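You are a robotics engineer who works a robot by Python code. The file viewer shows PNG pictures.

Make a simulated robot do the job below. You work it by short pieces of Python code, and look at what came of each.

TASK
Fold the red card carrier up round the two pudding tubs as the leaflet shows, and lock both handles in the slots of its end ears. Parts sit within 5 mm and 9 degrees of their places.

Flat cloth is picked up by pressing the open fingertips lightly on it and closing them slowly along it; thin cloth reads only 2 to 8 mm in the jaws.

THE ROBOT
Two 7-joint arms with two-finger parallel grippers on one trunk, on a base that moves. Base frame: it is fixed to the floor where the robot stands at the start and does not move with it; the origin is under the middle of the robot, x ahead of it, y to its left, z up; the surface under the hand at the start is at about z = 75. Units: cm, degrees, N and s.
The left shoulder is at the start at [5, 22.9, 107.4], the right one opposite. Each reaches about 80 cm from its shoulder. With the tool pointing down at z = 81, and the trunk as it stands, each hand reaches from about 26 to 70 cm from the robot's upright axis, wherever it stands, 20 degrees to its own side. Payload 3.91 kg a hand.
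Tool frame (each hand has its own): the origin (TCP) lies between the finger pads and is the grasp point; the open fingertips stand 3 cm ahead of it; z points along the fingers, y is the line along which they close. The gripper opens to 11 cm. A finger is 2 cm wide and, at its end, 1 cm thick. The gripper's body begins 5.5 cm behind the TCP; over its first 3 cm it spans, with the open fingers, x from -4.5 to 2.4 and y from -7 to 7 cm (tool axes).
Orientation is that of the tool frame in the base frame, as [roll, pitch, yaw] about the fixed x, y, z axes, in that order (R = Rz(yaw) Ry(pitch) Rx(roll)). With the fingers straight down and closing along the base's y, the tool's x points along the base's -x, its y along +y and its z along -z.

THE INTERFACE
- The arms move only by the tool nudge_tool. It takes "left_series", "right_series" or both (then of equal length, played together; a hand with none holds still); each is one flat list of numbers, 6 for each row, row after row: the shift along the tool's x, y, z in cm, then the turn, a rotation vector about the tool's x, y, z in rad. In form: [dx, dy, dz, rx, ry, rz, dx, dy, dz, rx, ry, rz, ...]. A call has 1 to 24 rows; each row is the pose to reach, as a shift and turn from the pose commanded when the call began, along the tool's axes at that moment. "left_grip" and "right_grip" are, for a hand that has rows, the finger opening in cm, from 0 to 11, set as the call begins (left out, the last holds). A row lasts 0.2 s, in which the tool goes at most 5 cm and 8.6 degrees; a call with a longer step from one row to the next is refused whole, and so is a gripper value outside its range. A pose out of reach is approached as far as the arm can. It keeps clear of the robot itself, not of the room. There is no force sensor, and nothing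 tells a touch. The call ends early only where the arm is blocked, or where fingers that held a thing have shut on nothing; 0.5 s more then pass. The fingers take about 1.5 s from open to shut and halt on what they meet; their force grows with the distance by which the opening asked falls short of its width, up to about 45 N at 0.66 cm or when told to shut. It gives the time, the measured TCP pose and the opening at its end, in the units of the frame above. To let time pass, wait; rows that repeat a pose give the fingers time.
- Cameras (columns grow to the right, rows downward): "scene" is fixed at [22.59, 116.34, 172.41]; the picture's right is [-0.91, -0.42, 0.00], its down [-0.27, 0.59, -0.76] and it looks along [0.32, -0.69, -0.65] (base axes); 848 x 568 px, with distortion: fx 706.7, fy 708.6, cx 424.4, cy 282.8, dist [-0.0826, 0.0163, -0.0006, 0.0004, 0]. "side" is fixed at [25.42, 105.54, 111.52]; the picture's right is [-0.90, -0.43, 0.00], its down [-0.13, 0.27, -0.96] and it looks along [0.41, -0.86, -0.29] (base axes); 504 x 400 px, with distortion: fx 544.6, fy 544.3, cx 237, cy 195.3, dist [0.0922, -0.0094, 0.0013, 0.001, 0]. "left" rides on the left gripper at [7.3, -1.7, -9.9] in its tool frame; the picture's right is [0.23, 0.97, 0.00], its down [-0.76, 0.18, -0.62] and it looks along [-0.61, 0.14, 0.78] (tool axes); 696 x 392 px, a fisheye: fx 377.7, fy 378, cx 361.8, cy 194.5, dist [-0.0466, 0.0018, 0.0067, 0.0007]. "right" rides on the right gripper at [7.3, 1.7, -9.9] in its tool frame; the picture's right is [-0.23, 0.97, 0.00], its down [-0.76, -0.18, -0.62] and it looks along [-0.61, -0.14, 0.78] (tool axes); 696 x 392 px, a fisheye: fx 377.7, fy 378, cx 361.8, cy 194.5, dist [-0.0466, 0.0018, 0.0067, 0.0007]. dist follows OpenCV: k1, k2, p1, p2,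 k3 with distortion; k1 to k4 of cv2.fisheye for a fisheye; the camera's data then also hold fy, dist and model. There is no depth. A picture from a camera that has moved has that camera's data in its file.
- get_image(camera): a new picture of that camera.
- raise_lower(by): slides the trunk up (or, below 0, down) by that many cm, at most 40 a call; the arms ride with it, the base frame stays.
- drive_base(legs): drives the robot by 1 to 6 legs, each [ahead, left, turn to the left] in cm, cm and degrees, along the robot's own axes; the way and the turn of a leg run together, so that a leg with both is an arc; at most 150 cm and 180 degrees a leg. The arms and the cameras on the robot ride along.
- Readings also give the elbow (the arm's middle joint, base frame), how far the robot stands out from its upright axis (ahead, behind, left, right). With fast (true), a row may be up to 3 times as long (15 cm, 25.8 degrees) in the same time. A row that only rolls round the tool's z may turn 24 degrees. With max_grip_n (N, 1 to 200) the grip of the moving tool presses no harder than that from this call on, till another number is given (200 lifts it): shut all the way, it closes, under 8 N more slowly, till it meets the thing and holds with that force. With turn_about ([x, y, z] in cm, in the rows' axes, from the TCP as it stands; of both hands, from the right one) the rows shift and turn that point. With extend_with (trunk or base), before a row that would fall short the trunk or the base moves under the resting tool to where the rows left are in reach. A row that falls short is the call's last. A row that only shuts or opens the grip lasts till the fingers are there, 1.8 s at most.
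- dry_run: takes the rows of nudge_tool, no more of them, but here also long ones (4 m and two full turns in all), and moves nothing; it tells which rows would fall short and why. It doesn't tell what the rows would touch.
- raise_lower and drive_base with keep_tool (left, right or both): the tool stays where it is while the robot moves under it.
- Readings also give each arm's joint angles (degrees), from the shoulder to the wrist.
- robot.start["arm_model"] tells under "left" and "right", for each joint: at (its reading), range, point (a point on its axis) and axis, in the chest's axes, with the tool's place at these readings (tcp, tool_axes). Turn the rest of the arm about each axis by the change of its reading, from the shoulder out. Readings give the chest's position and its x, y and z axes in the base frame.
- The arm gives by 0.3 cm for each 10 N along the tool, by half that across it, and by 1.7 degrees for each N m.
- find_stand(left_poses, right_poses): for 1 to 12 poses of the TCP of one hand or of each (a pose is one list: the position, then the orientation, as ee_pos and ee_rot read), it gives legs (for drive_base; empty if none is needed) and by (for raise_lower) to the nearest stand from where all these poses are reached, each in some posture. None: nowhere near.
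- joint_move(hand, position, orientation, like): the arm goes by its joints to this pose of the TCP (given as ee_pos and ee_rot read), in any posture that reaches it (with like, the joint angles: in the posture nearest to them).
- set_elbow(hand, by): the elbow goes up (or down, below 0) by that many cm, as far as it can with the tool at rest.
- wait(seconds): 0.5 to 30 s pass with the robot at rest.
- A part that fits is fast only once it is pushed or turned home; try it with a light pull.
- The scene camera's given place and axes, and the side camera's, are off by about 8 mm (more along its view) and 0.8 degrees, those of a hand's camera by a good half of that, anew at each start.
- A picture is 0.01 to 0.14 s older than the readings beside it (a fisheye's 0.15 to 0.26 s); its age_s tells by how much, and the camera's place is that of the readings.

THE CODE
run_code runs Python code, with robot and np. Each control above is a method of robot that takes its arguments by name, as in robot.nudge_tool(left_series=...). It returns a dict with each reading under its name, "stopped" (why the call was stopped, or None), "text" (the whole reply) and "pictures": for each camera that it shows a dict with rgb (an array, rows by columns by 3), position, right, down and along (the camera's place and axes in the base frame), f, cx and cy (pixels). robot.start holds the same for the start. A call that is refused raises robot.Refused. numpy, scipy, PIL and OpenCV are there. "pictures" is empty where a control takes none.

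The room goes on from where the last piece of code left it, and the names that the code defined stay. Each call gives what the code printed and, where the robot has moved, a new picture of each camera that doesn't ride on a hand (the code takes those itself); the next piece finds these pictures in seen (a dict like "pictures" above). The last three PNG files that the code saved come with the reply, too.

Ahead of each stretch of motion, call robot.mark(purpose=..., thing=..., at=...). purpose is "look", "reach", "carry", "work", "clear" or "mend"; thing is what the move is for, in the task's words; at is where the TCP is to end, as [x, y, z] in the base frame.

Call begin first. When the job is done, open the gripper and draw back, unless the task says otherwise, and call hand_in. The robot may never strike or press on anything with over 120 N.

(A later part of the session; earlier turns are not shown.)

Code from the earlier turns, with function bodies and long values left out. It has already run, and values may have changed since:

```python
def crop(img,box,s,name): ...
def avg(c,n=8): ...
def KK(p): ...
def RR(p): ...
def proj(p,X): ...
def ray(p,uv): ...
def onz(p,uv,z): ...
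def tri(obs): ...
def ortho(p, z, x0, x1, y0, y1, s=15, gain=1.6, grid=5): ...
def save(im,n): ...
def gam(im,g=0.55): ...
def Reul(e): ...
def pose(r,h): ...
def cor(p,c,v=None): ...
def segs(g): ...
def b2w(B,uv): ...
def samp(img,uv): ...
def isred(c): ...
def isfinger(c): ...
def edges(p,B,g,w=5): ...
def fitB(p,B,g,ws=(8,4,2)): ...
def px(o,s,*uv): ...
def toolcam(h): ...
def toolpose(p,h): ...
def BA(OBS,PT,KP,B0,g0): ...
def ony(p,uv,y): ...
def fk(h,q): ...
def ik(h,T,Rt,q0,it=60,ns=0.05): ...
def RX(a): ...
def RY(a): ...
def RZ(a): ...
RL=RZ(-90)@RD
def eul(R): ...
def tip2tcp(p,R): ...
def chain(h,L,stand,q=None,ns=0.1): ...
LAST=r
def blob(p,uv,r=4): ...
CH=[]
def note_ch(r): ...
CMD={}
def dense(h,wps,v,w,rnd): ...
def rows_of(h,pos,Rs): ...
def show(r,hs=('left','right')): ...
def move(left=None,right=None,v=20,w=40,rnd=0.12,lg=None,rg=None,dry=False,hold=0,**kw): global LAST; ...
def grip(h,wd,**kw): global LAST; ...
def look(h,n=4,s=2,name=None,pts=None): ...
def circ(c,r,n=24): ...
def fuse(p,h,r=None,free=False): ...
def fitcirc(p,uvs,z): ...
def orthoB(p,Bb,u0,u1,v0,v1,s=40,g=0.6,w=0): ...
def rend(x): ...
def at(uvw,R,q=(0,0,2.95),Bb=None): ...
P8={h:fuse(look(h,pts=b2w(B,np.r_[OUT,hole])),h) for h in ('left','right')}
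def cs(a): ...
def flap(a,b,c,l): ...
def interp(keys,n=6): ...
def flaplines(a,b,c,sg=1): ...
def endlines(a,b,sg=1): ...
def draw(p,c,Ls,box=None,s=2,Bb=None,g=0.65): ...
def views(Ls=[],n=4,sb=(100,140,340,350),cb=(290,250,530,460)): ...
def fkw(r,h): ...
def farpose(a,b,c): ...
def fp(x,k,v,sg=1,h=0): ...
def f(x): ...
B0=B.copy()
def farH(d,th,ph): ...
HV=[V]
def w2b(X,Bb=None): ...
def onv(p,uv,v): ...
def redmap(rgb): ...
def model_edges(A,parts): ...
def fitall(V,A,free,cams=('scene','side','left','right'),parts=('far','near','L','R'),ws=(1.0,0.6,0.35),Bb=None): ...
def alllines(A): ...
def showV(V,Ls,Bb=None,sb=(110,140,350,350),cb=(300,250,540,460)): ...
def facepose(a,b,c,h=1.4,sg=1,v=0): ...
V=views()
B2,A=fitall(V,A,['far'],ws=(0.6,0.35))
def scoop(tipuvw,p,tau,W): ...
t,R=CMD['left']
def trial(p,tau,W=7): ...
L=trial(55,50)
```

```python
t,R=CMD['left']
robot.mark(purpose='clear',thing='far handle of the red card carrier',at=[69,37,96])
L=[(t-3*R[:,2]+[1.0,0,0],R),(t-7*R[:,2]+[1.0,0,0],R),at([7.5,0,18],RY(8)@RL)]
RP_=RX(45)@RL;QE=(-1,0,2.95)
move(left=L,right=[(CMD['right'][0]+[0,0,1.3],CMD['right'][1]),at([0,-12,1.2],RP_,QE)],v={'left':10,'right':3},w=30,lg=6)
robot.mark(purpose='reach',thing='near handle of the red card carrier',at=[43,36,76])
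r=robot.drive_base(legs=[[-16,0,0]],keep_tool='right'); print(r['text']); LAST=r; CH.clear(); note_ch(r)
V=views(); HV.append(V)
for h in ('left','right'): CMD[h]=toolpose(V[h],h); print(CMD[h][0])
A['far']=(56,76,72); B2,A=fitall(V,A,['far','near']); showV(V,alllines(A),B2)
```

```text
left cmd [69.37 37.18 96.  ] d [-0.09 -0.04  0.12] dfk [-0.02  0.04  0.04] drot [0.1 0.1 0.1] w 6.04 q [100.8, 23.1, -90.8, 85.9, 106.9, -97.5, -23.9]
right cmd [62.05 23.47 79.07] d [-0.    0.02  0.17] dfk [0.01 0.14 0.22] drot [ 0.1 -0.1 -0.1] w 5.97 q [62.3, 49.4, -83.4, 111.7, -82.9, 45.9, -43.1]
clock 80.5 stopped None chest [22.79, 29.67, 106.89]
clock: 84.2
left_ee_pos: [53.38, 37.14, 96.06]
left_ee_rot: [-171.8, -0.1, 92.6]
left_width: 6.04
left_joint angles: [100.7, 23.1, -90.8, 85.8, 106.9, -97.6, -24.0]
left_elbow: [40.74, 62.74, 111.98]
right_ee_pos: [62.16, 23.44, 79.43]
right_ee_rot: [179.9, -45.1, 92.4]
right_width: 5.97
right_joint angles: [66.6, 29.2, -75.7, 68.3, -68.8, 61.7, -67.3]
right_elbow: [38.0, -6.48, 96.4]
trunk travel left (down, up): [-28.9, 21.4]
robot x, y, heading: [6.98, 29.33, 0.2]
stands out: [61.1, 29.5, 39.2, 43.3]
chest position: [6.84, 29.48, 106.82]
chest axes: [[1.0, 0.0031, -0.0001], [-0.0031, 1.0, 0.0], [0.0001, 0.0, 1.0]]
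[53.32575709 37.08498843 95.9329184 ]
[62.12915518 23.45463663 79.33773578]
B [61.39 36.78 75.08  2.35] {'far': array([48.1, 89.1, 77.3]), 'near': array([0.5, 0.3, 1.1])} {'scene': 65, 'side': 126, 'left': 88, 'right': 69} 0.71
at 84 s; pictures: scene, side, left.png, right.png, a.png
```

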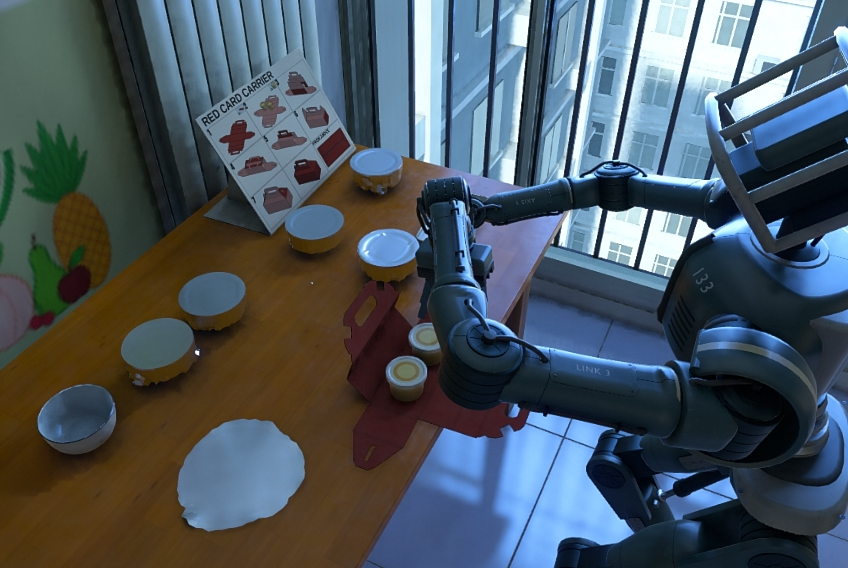

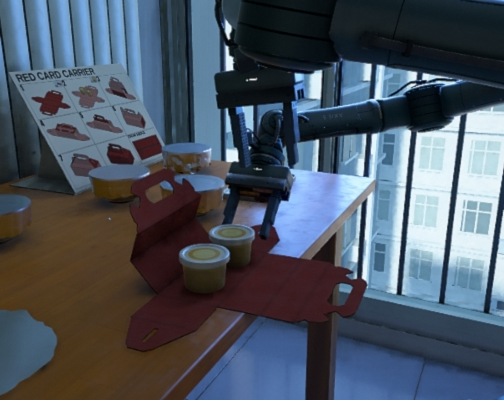

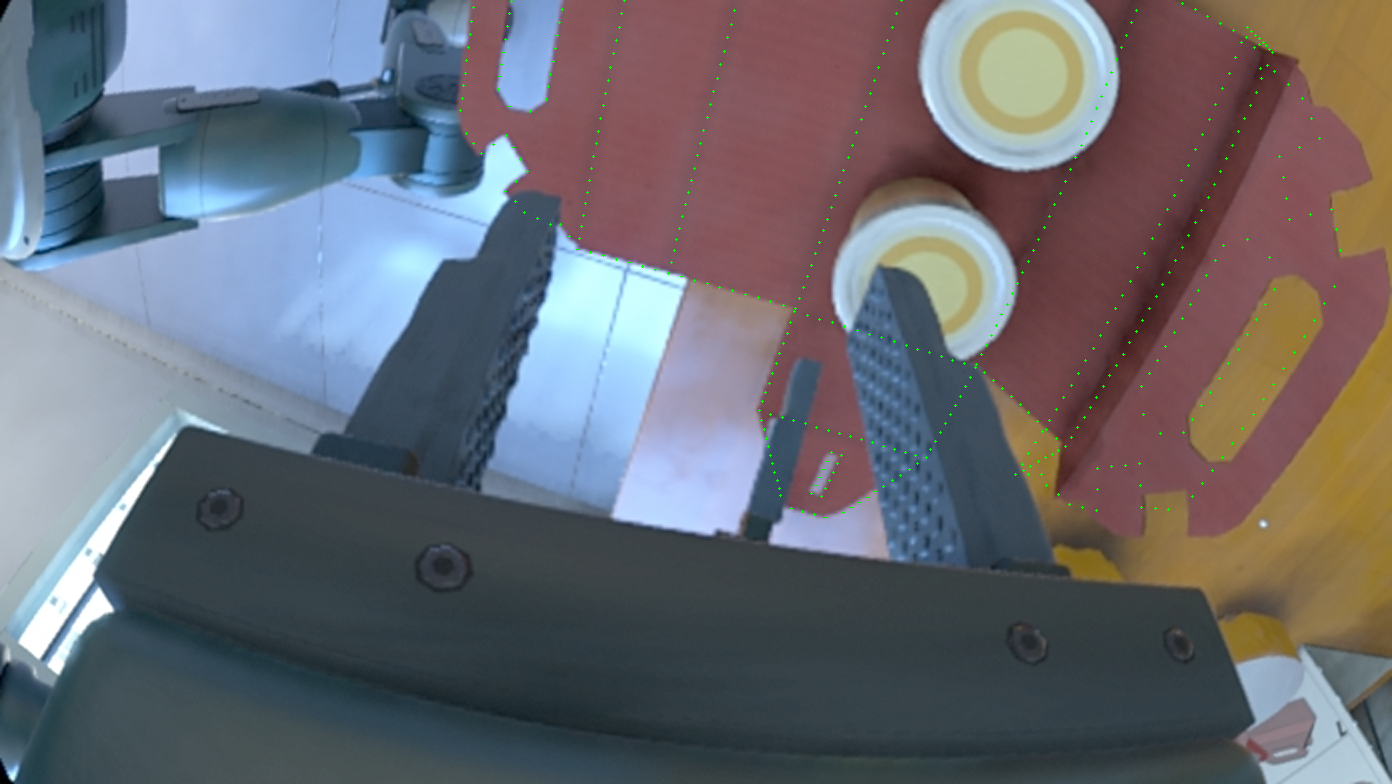

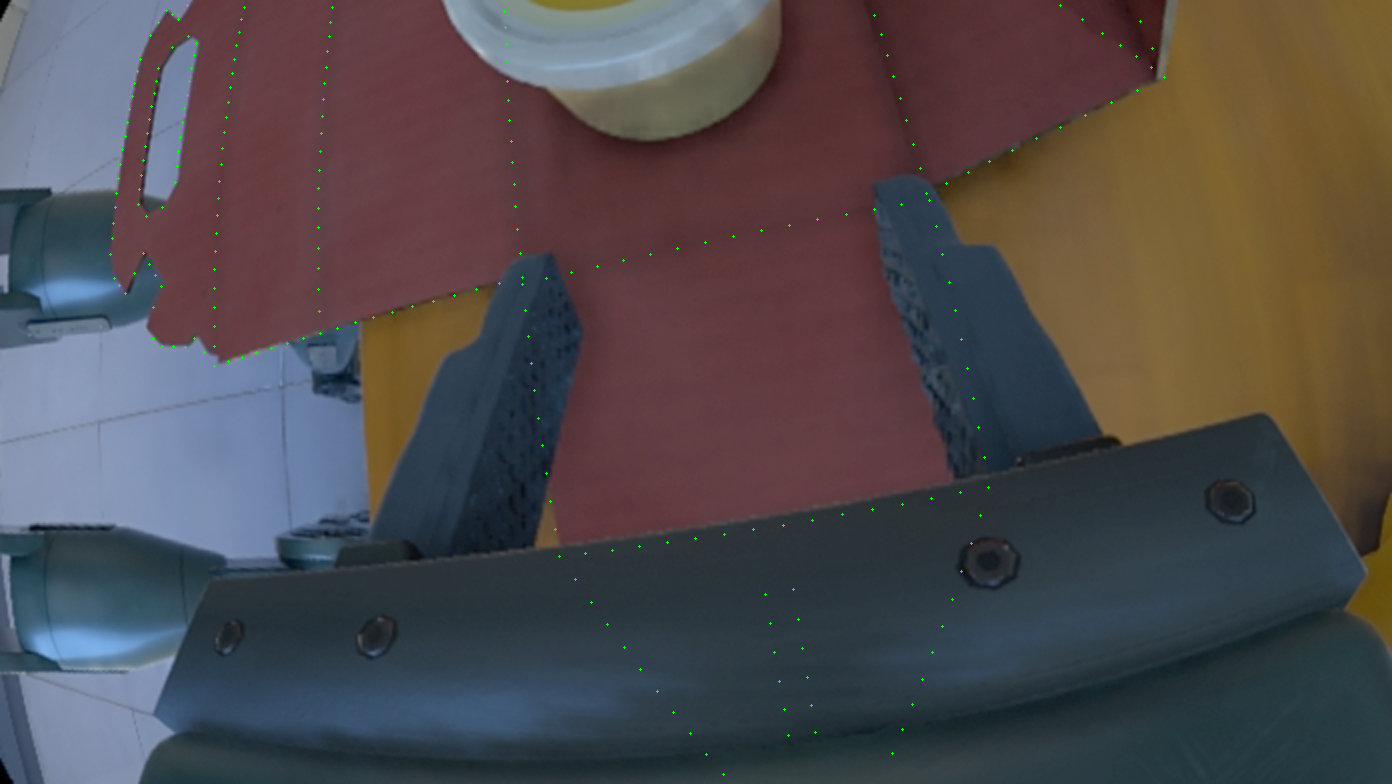

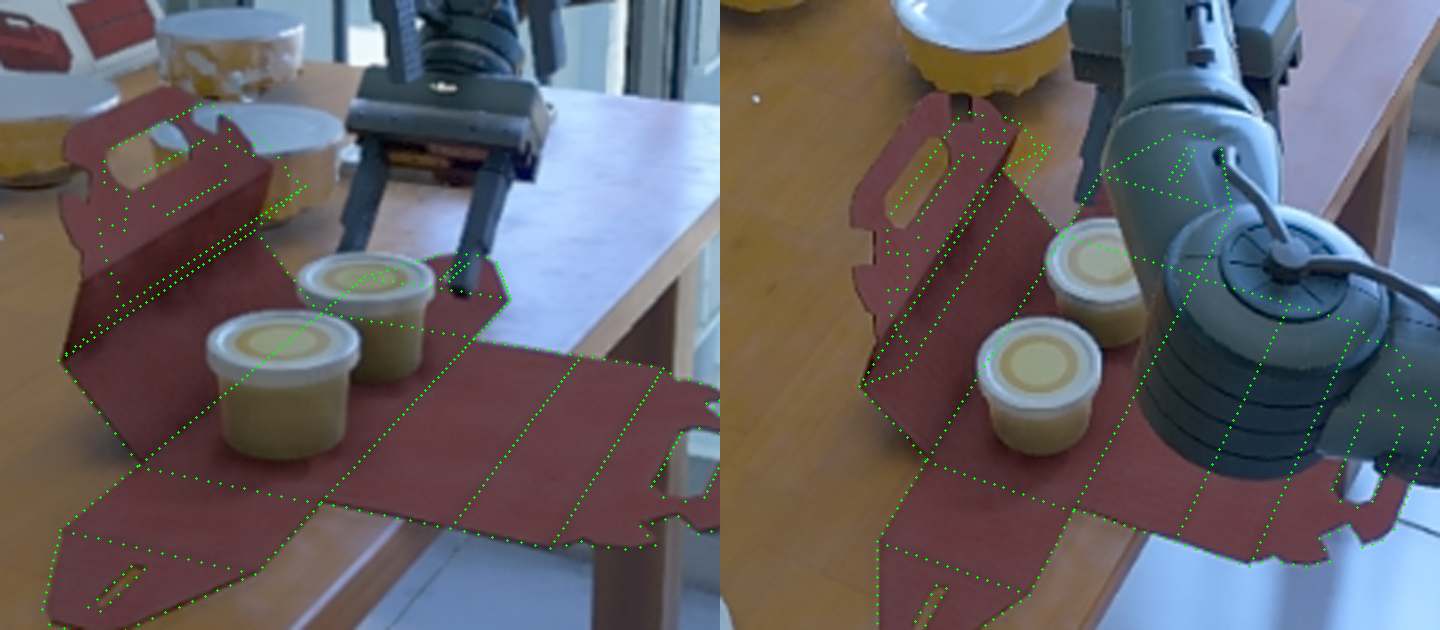

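```python
A['far']=(48,62,68); B2,A=fitall(V,A,['far'],ws=(1,0.6,0.35)); B=B2
print('far H',flap(*A['far'],0),'top',flap(*A['far'],6.75))
lc=cor(V['left'],'left');sc=cor(V['scene'],'scene')
print('tub1',w2b(onz(lc,px((0,0),2,1021,72),80.0)),w2b(onz(sc,px((300,250),3,1039-720,362),80.05)))
print('tub2',w2b([*fitcirc(lc,[(833,285),(1016,285),(925,206),(962,359)],80.1)[:2],80]))
save(draw(V['left'],'left',alllines(A)),'left.png')
# natural path of the near handle's top edge under a push there
def nat(a):
    m=a if a<15 else 15+0.45*(a-15); inv=lambda m:m if m<15 else 15+(m-15)/0.45
    return a,inv(m*0.62),-inv(m*0.38)
for a in (0,10,20,30,40,45,50,60): k=nat(a); print(np.round(k),k[0]+k[1]-k[2],flap(*k,6.75).round(1),flap(*k,0).round(1))
W=6
def padpose(u,w,p,dep): return at([-u,0,w],RY(-p)@RL,(0,-W/2,2.95-dep))
L1=[padpose(19,9,12,0),padpose(23.2,0.8,30,0),padpose(22.9,-0.3,40,2.6)]
L2=[padpose(*flap(*nat(a),6.7),p,d) for a,p,d in [(3,42,2.7),(10,42,2.8),(20,38,3.0),(30,25,3.3),(40,10,3.8),(47,1,4.5)]]
move(left=L1+L2,dry=True)
```

```text
B [61.38 36.78 75.08  2.31] {'far': array([47.5, 62.6, 56.1])} {'scene': 118, 'side': 176, 'left': 131, 'right': 71} 0.72
far H [7.33660874 8.79995833] top [11.30086457 14.2632152 ]
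tub1 [[-0.49889246  4.67658037  4.92      ]] [[-0.11190231  4.52252006  4.97      ]]
tub2 [[-0.69726534 -4.67539469  4.92      ]]
[ 0.  0. -0.] 0.0 [22.2  0. ] [15.4  0. ]
[10.  6. -4.] 20.0 [21.5  4.6] [15.1  2.3]
[20. 11. -7.] 37.25 [19.8  8.5] [14.4  4.4]
[30. 13. -8.] 51.75 [17.5 11.5] [13.3  6.2]
[ 40.  18. -10.] 67.80833333333332 [14.4 14. ] [11.8  7.8]
[ 45.  21. -11.] 76.76333333333334 [12.5 15.1] [10.9  8.5]
[ 50.  24. -12.] 85.71833333333333 [10.4 15.8] [9.9 9.1]
[ 60.  30. -13.] 103.62833333333333 [ 6.2 16.4] [7.8 9.9]
16 rows; every row is in reach
at 84 s; pictures: scene, side, left.png
```

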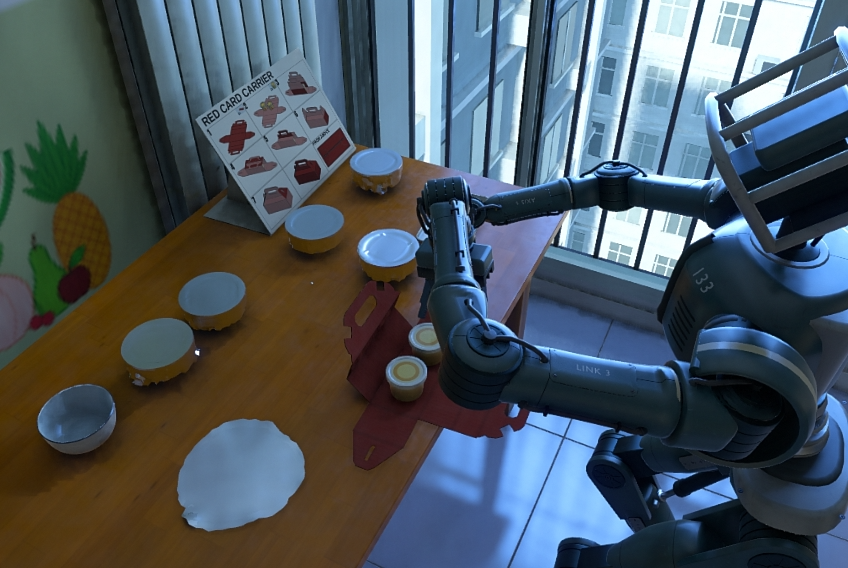

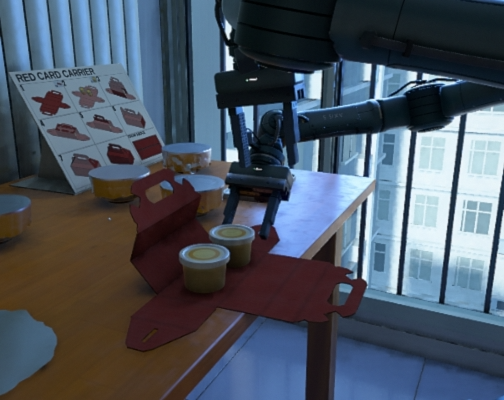

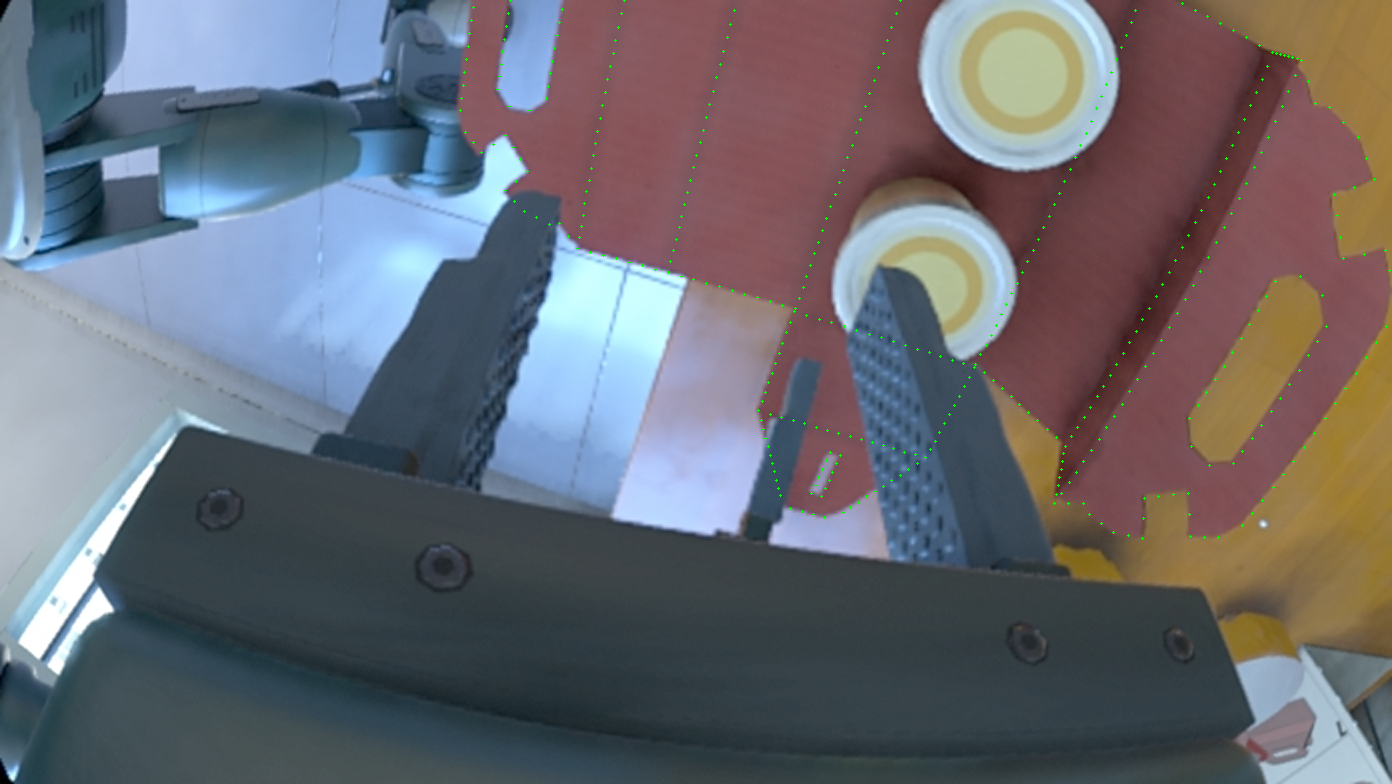

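```python
a=orthoB(cor(V['right'],'right'),B,-6,6,-12,-4,s=60,w=0.08)
b=orthoB(cor(P8['right'],'right'),B0,-6,6,-12,-4,s=60,w=0.08)
save(np.hstack([a,b]),'a.png')
a=orthoB(cor(V['left'],'left'),B,-6,6,-11,11,s=40,w=5.0);b=orthoB(cor(V['scene'],'scene'),B,-6,6,-11,11,s=40,w=5.0);c=orthoB(cor(V['side'],'side'),B,-6,6,-11,11,s=40,w=5.0)
save(np.hstack([a,b,c]),'b.png')
for c in V: fitall(V,A,[],cams=(c,),ws=(0.5,0.35))
```

```text
B [61.47 36.68 75.08  2.66] {} {'scene': 130} 0.5
B [61.43 36.75 75.08  2.49] {} {'side': 178} 0.49
B [61.27 36.78 75.08  2.27] {} {'left': 130} 0.59
B [61.46 36.86 75.08  2.47] {} {'right': 72} 0.36
at 84 s; pictures: a.png, b.png
```

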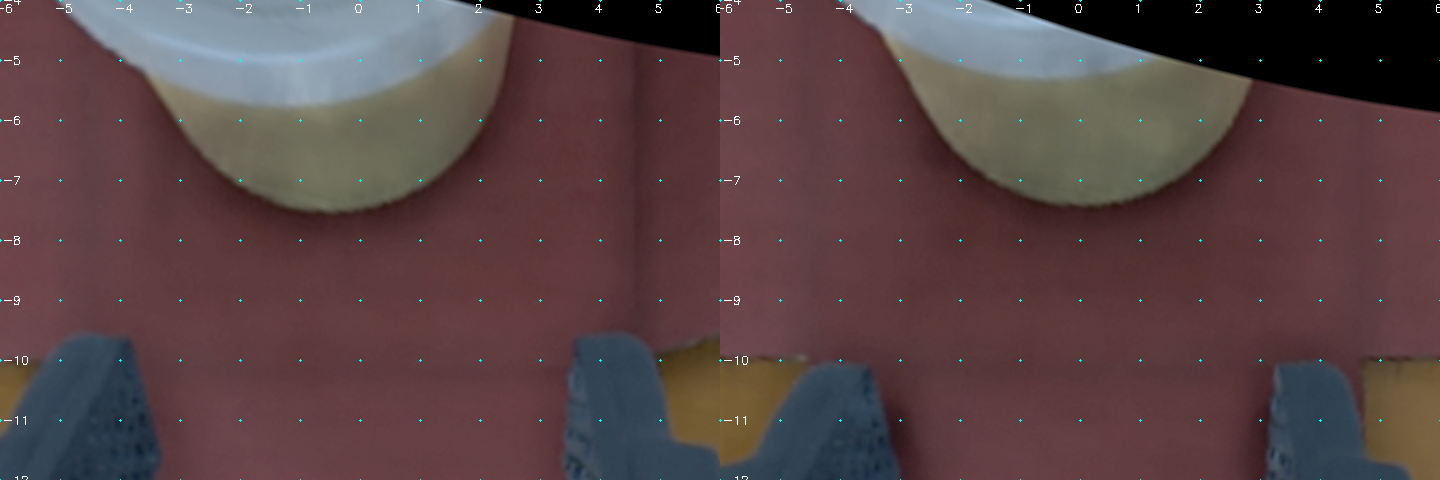

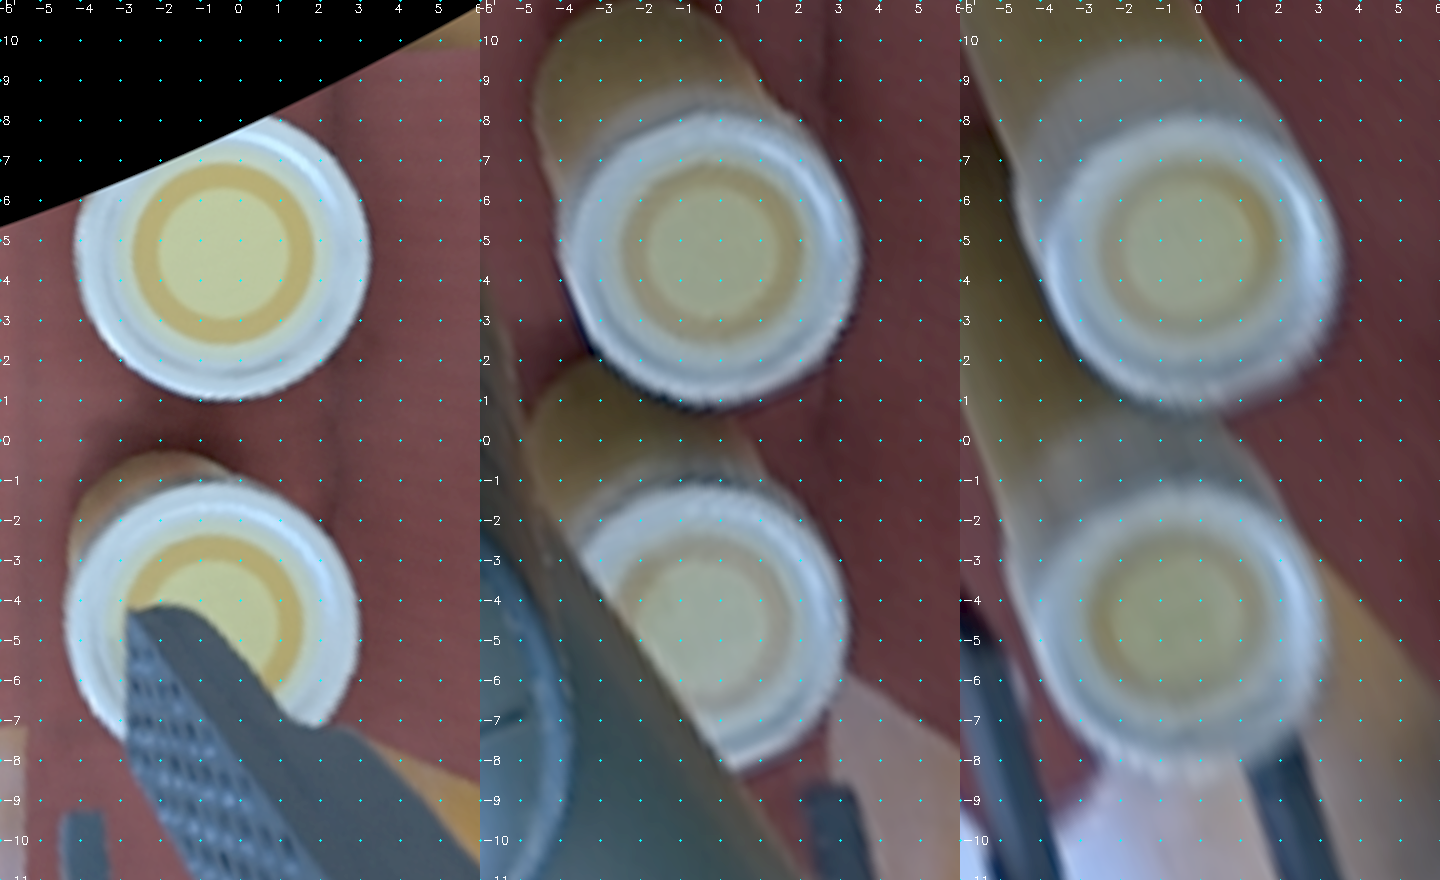

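```python
B=np.array([61.43,36.8,75.08,2.45])
L1=[padpose(19,9,12,0),padpose(23.2,0.8,30,0),padpose(22.9,-0.3,40,2.6)]
L2=[padpose(*flap(*nat(a),6.7),p,d) for a,p,d in [(3,42,2.7),(10,42,2.8),(20,38,3.0),(30,26,3.2),(40,12,3.6),(50,2,4.4)]]
robot.mark(purpose='reach',thing='near handle of the red card carrier',at=L1[-1][0].tolist())
move(left=L1,right=[at([0,-12,-0.2],RP_,QE)],v={'left':[15,12,6],'right':2},w=30)
robot.mark(purpose='work',thing='near side wall of the red card carrier',at=L2[-1][0].tolist())
move(left=L2,v=7,w=25)
V=views(); HV.append(V); A['near']=nat(50)
B2,A=fitall(V,A,['near'],ws=(1.5,1,0.6,0.35)); showV(V,alllines(A),B2)
```

```text
left cmd [40.62 35.91 76.98] d [ 0.13 -0.04  0.07] dfk [-0.03 -0.09  0.01] drot [-0.1 -0.2 -0.1] w 6.04 q [85.0, 16.2, -123.2, 132.3, 29.6, -93.8, 40.2]
right cmd [62.   23.43 77.67] d [ 0.2  -0.17  0.28] dfk [ 0.03 -0.03  0.31] drot [ 0.3  0.  -0. ] w 5.96 q [65.1, 28.7, -75.7, 67.0, -68.7, 61.0, -69.1]
clock 87.0 stopped None chest [6.93, 29.56, 106.97]
left cmd [54.06 36.48 89.49] d [0.03 0.06 0.12] dfk [ 0.02  0.03 -0.04] drot [-0.3 -0.   0. ] w 6.04 q [97.3, 24.8, -96.4, 94.0, 94.6, -85.3, -18.9]
clock 90.9 stopped None chest [6.91, 29.49, 106.71]
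B [61.62 36.74 75.08  2.07] {'near': array([62.7,  7.7, -8.1])} {'scene': 104, 'side': 152, 'left': 111, 'right': 20} 0.57
at 91 s; pictures: scene, side, left.png, right.png, a.png
```

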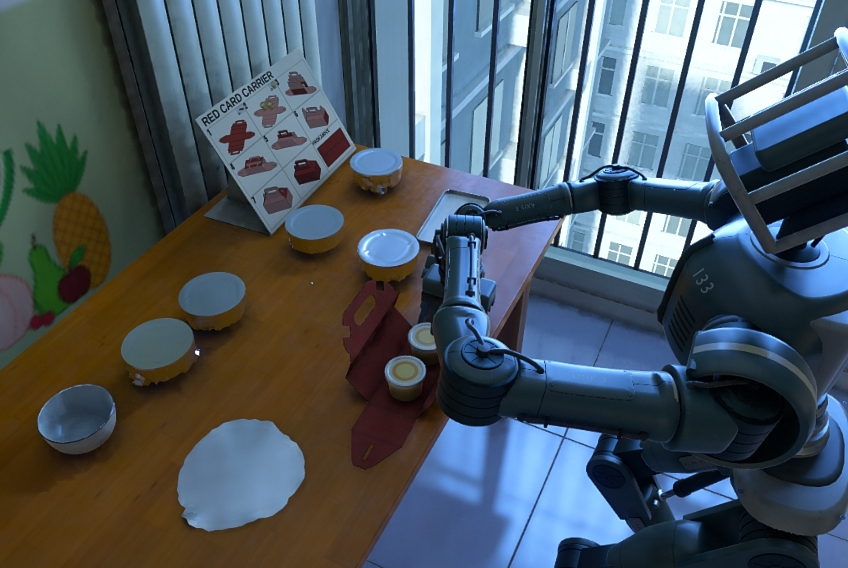

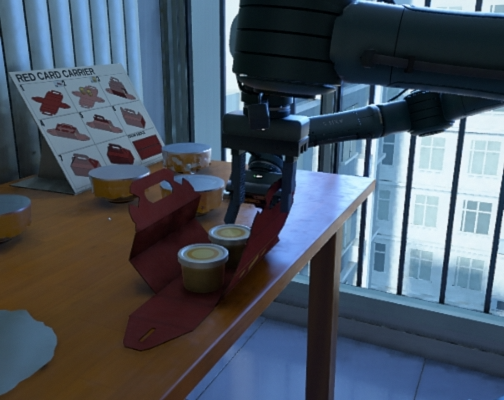

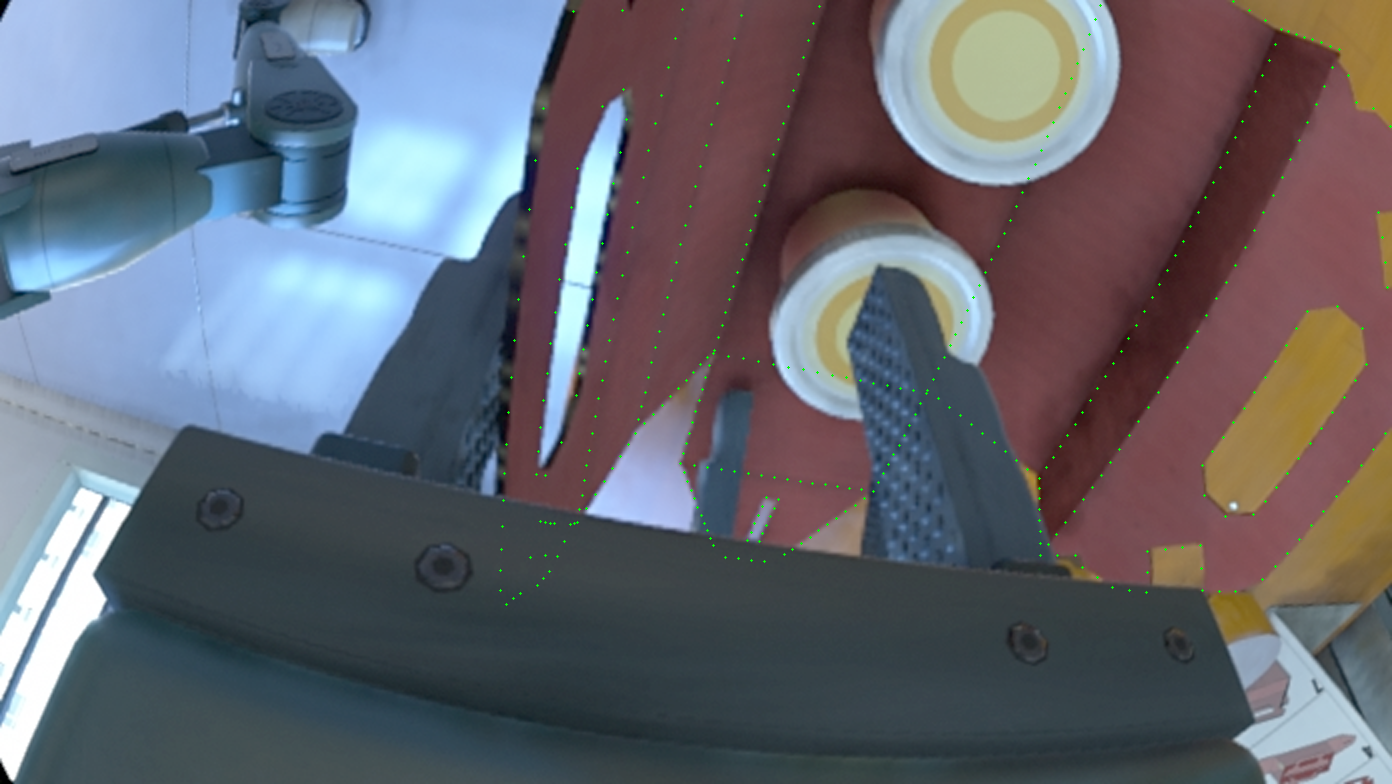

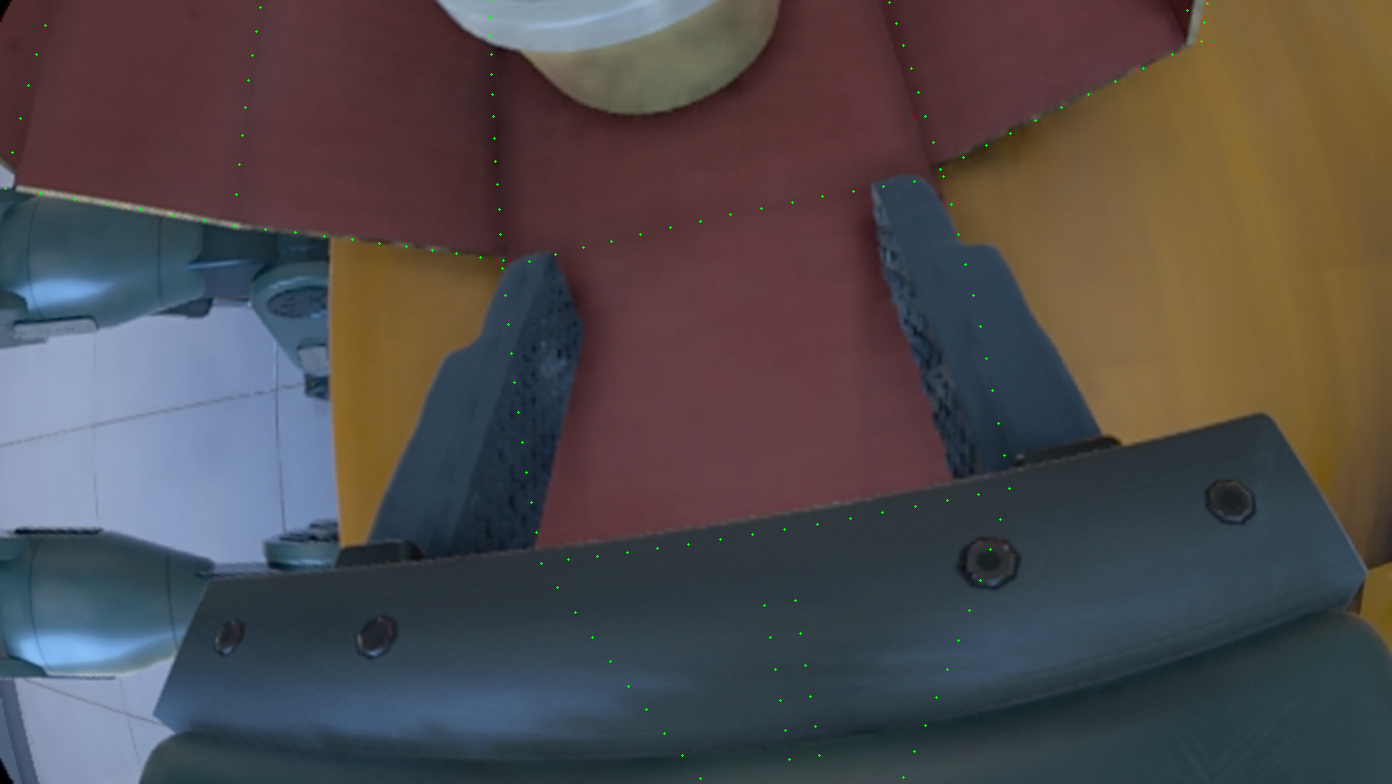

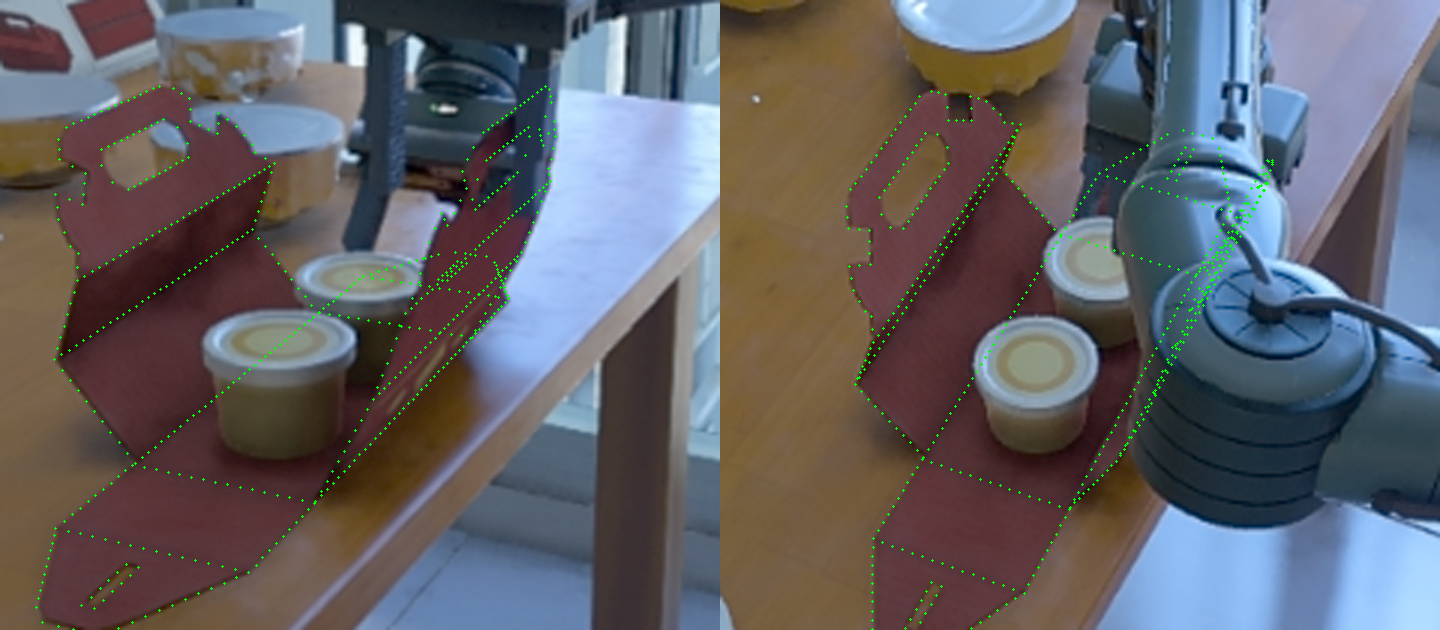

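```python
B=B2
nearpose=lambda *k: facepose(*k,sg=-1)
robot.mark(purpose='work',thing='near roof and handle of the red card carrier',at=nearpose(52,123,124)[0].tolist())
move(left=[nearpose(60.5,13,-22)],v=2,w=10,lg=0,hold=2,max_grip_n=42)
assert 0.06<LAST['left_width']<0.4
L=[nearpose(*k) for k in interp([(60.5,13,-22),(56,27,-22),(54,40,-10),(56,54,16)])]
move(left=L,v=4,w=18,rnd=0.1)
V=views(); HV.append(V); A['near']=(58,49,14)
B2,A=fitall(V,A,['near']); showV(V,alllines(A),B2)
```

```text
left cmd [53.01 36.43 89.12] d [0.06 0.08 0.13] dfk [0.15 0.02 0.14] drot [-0.1 -0.5 -0.1] w 0.1 q [96.4, 23.7, -96.3, 90.6, 100.5, -88.0, -22.0]
clock 92.8 stopped None chest [7.18, 29.47, 106.9]
left cmd [55.3  36.51 88.79] d [-0.16  0.01  0.42] dfk [ 0.02 -0.02  0.36] drot [-0.   0.6 -0.2] w 0.1 q [95.5, 22.0, -95.7, 85.2, 99.6, -88.7, -25.7]
clock 94.9 stopped None chest [7.14, 29.48, 106.91]
B [61.63 36.75 75.08  1.99] {'near': array([55.7, 51.5, 12.3])} {'scene': 108, 'side': 167, 'left': 61, 'right': 27} 0.6
at 95 s; pictures: scene, side, left.png, right.png, a.png
```

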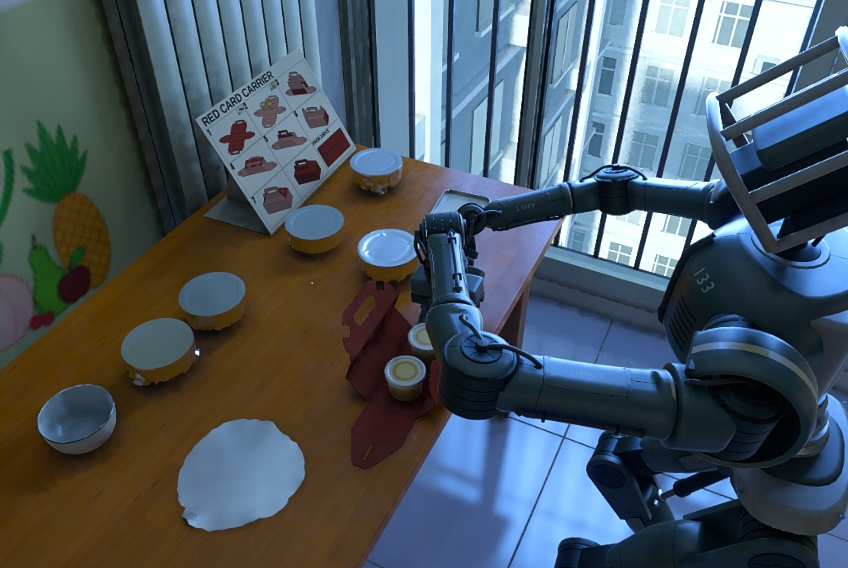

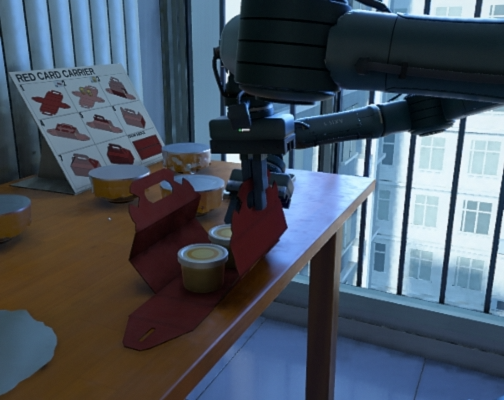

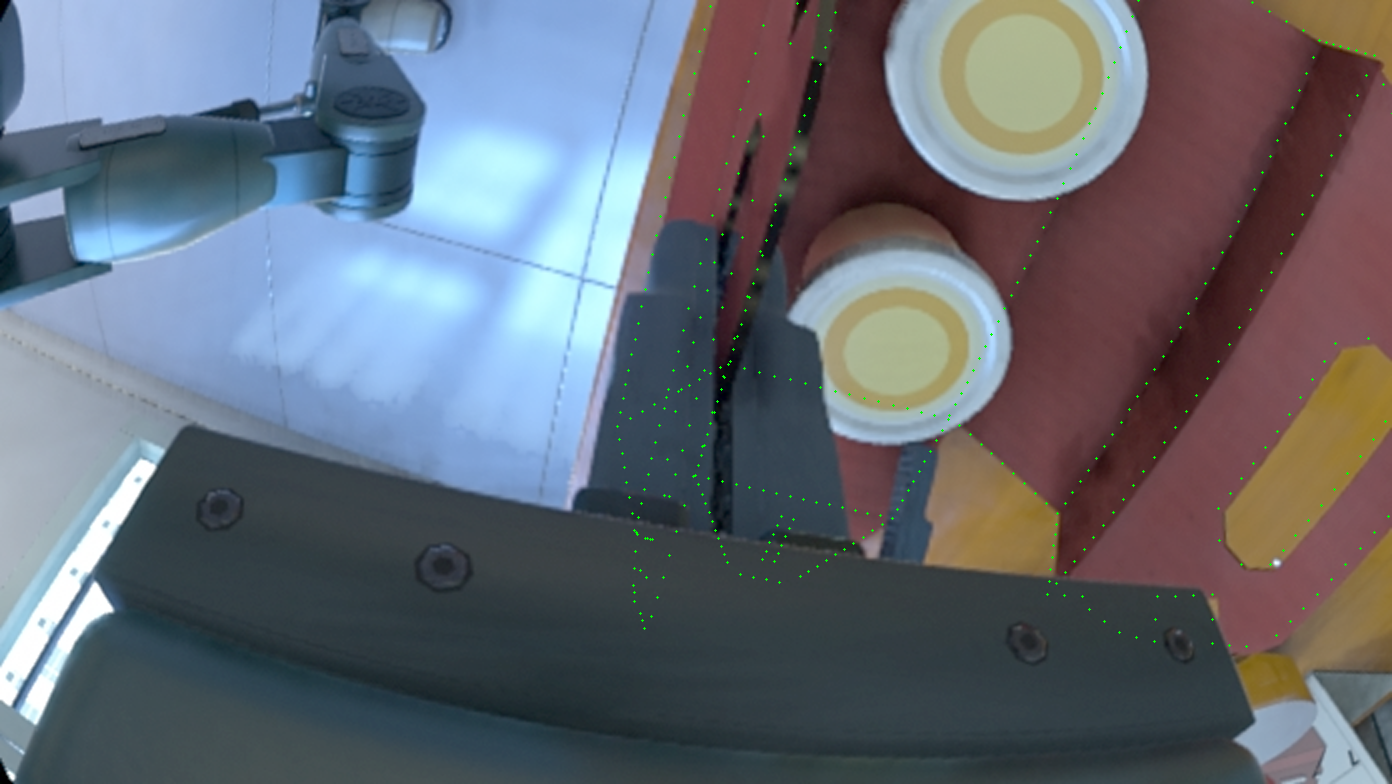

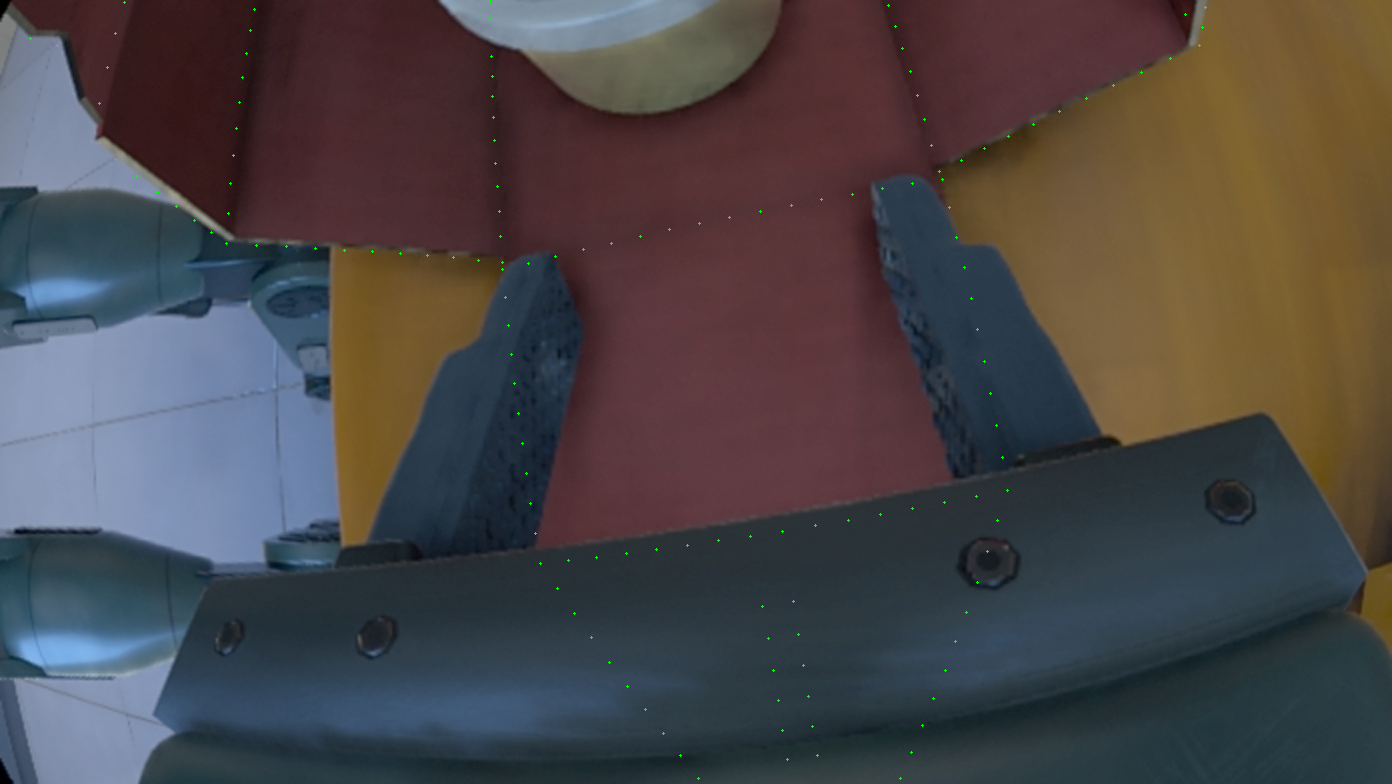

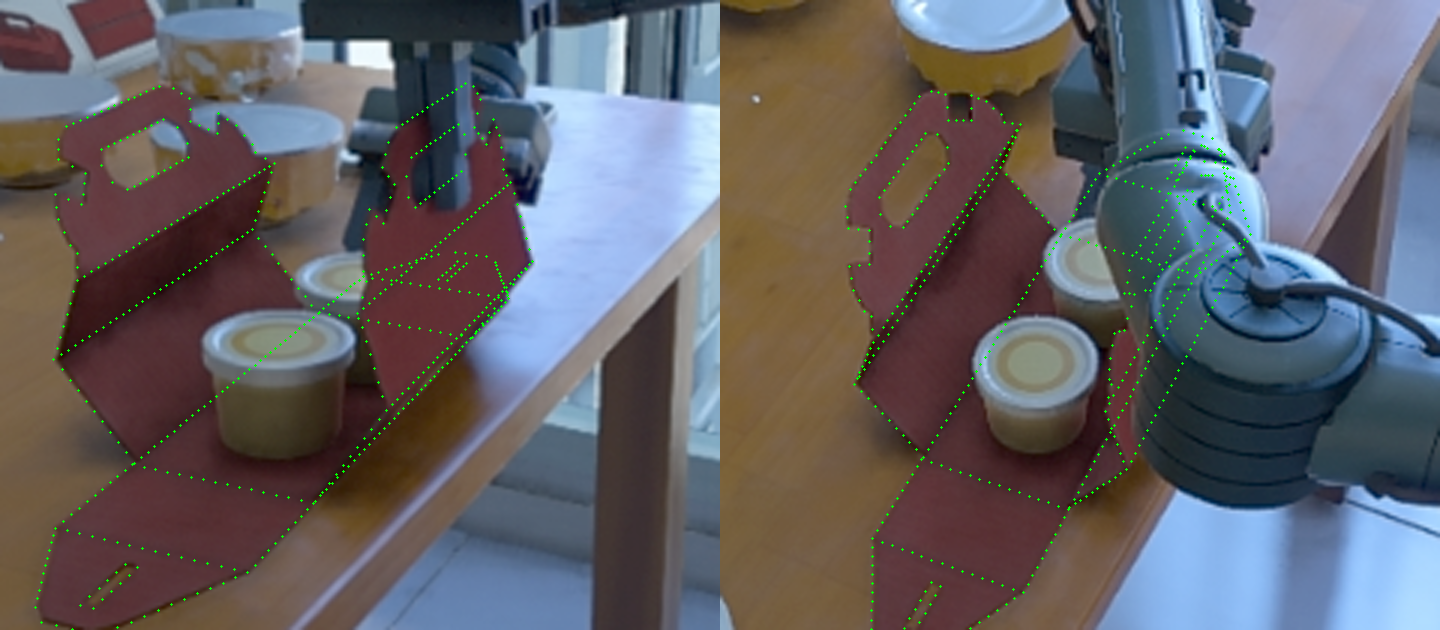

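```python
B=B2
L=[nearpose(*k) for k in interp([(56,54,16),(60,72,50),(60,98,92),(52.5,122,124)])]
L2=[nearpose(*k) for k in interp([(52.5,122,124),(56,113,115),(72,101,100),(96,83,90)])]
move(left=L+L2,dry=True)
move(left=L,v=4,w=20,rnd=0.1)
robot.mark(purpose='work',thing='near side wall of the red card carrier',at=L2[-1][0].tolist())
move(left=L2,v=5,w=22,rnd=0.1)
V=views(); HV.append(V); A['near']=(96,83,90)
B2,A=fitall(V,A,['near']); showV(V,alllines(A),B2)
def tubview(V,Bb):
    Br,_=fitall(V,A,[],cams=('right',),ws=(0.5,0.35),Bb=Bb)
    a=orthoB(cor(V['right'],'right'),Bb,-6,6,-12,-4,s=40,w=0.08); a=np.vstack([a,np.zeros((880-len(a),480,3),np.uint8)])
    save(np.hstack([orthoB(cor(V[c],c),Bb,-6,6,-11,11,s=40,w=5.0) for c in ('left','side')]+[a]),'left.png')
tubview(V,B2)
```

```text
13 rows; every row is in reach
left cmd [54.87 36.51 83.79] d [-0.   -0.03  0.35] dfk [ 0.01 -0.05  0.22] drot [-0.2 -0.  -0.2] w 0.1 q [94.4, 26.1, -111.0, 115.7, 44.2, -76.2, 13.3]
clock 97.9 stopped None chest [6.99, 29.47, 106.99]
left cmd [62.   36.76 85.67] d [ 0.01 -0.05  0.15] dfk [ 0.05 -0.12  0.21] drot [-0.2  0.2 -0.4] w 0.1 q [92.9, 16.3, -99.0, 69.9, 95.0, -82.6, -35.4]
clock 100.6 stopped None chest [7.01, 29.45, 106.94]
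B [61.65 36.77 75.08  1.88] {'near': array([94.7, 88.7, 93.3])} {'scene': 106, 'side': 146, 'left': 53, 'right': 23} 0.58
B [61.8  36.88 75.08  1.51] {} {'right': 22} 0.38
at 101 s; pictures: scene, side, right.png, a.png, left.png
```

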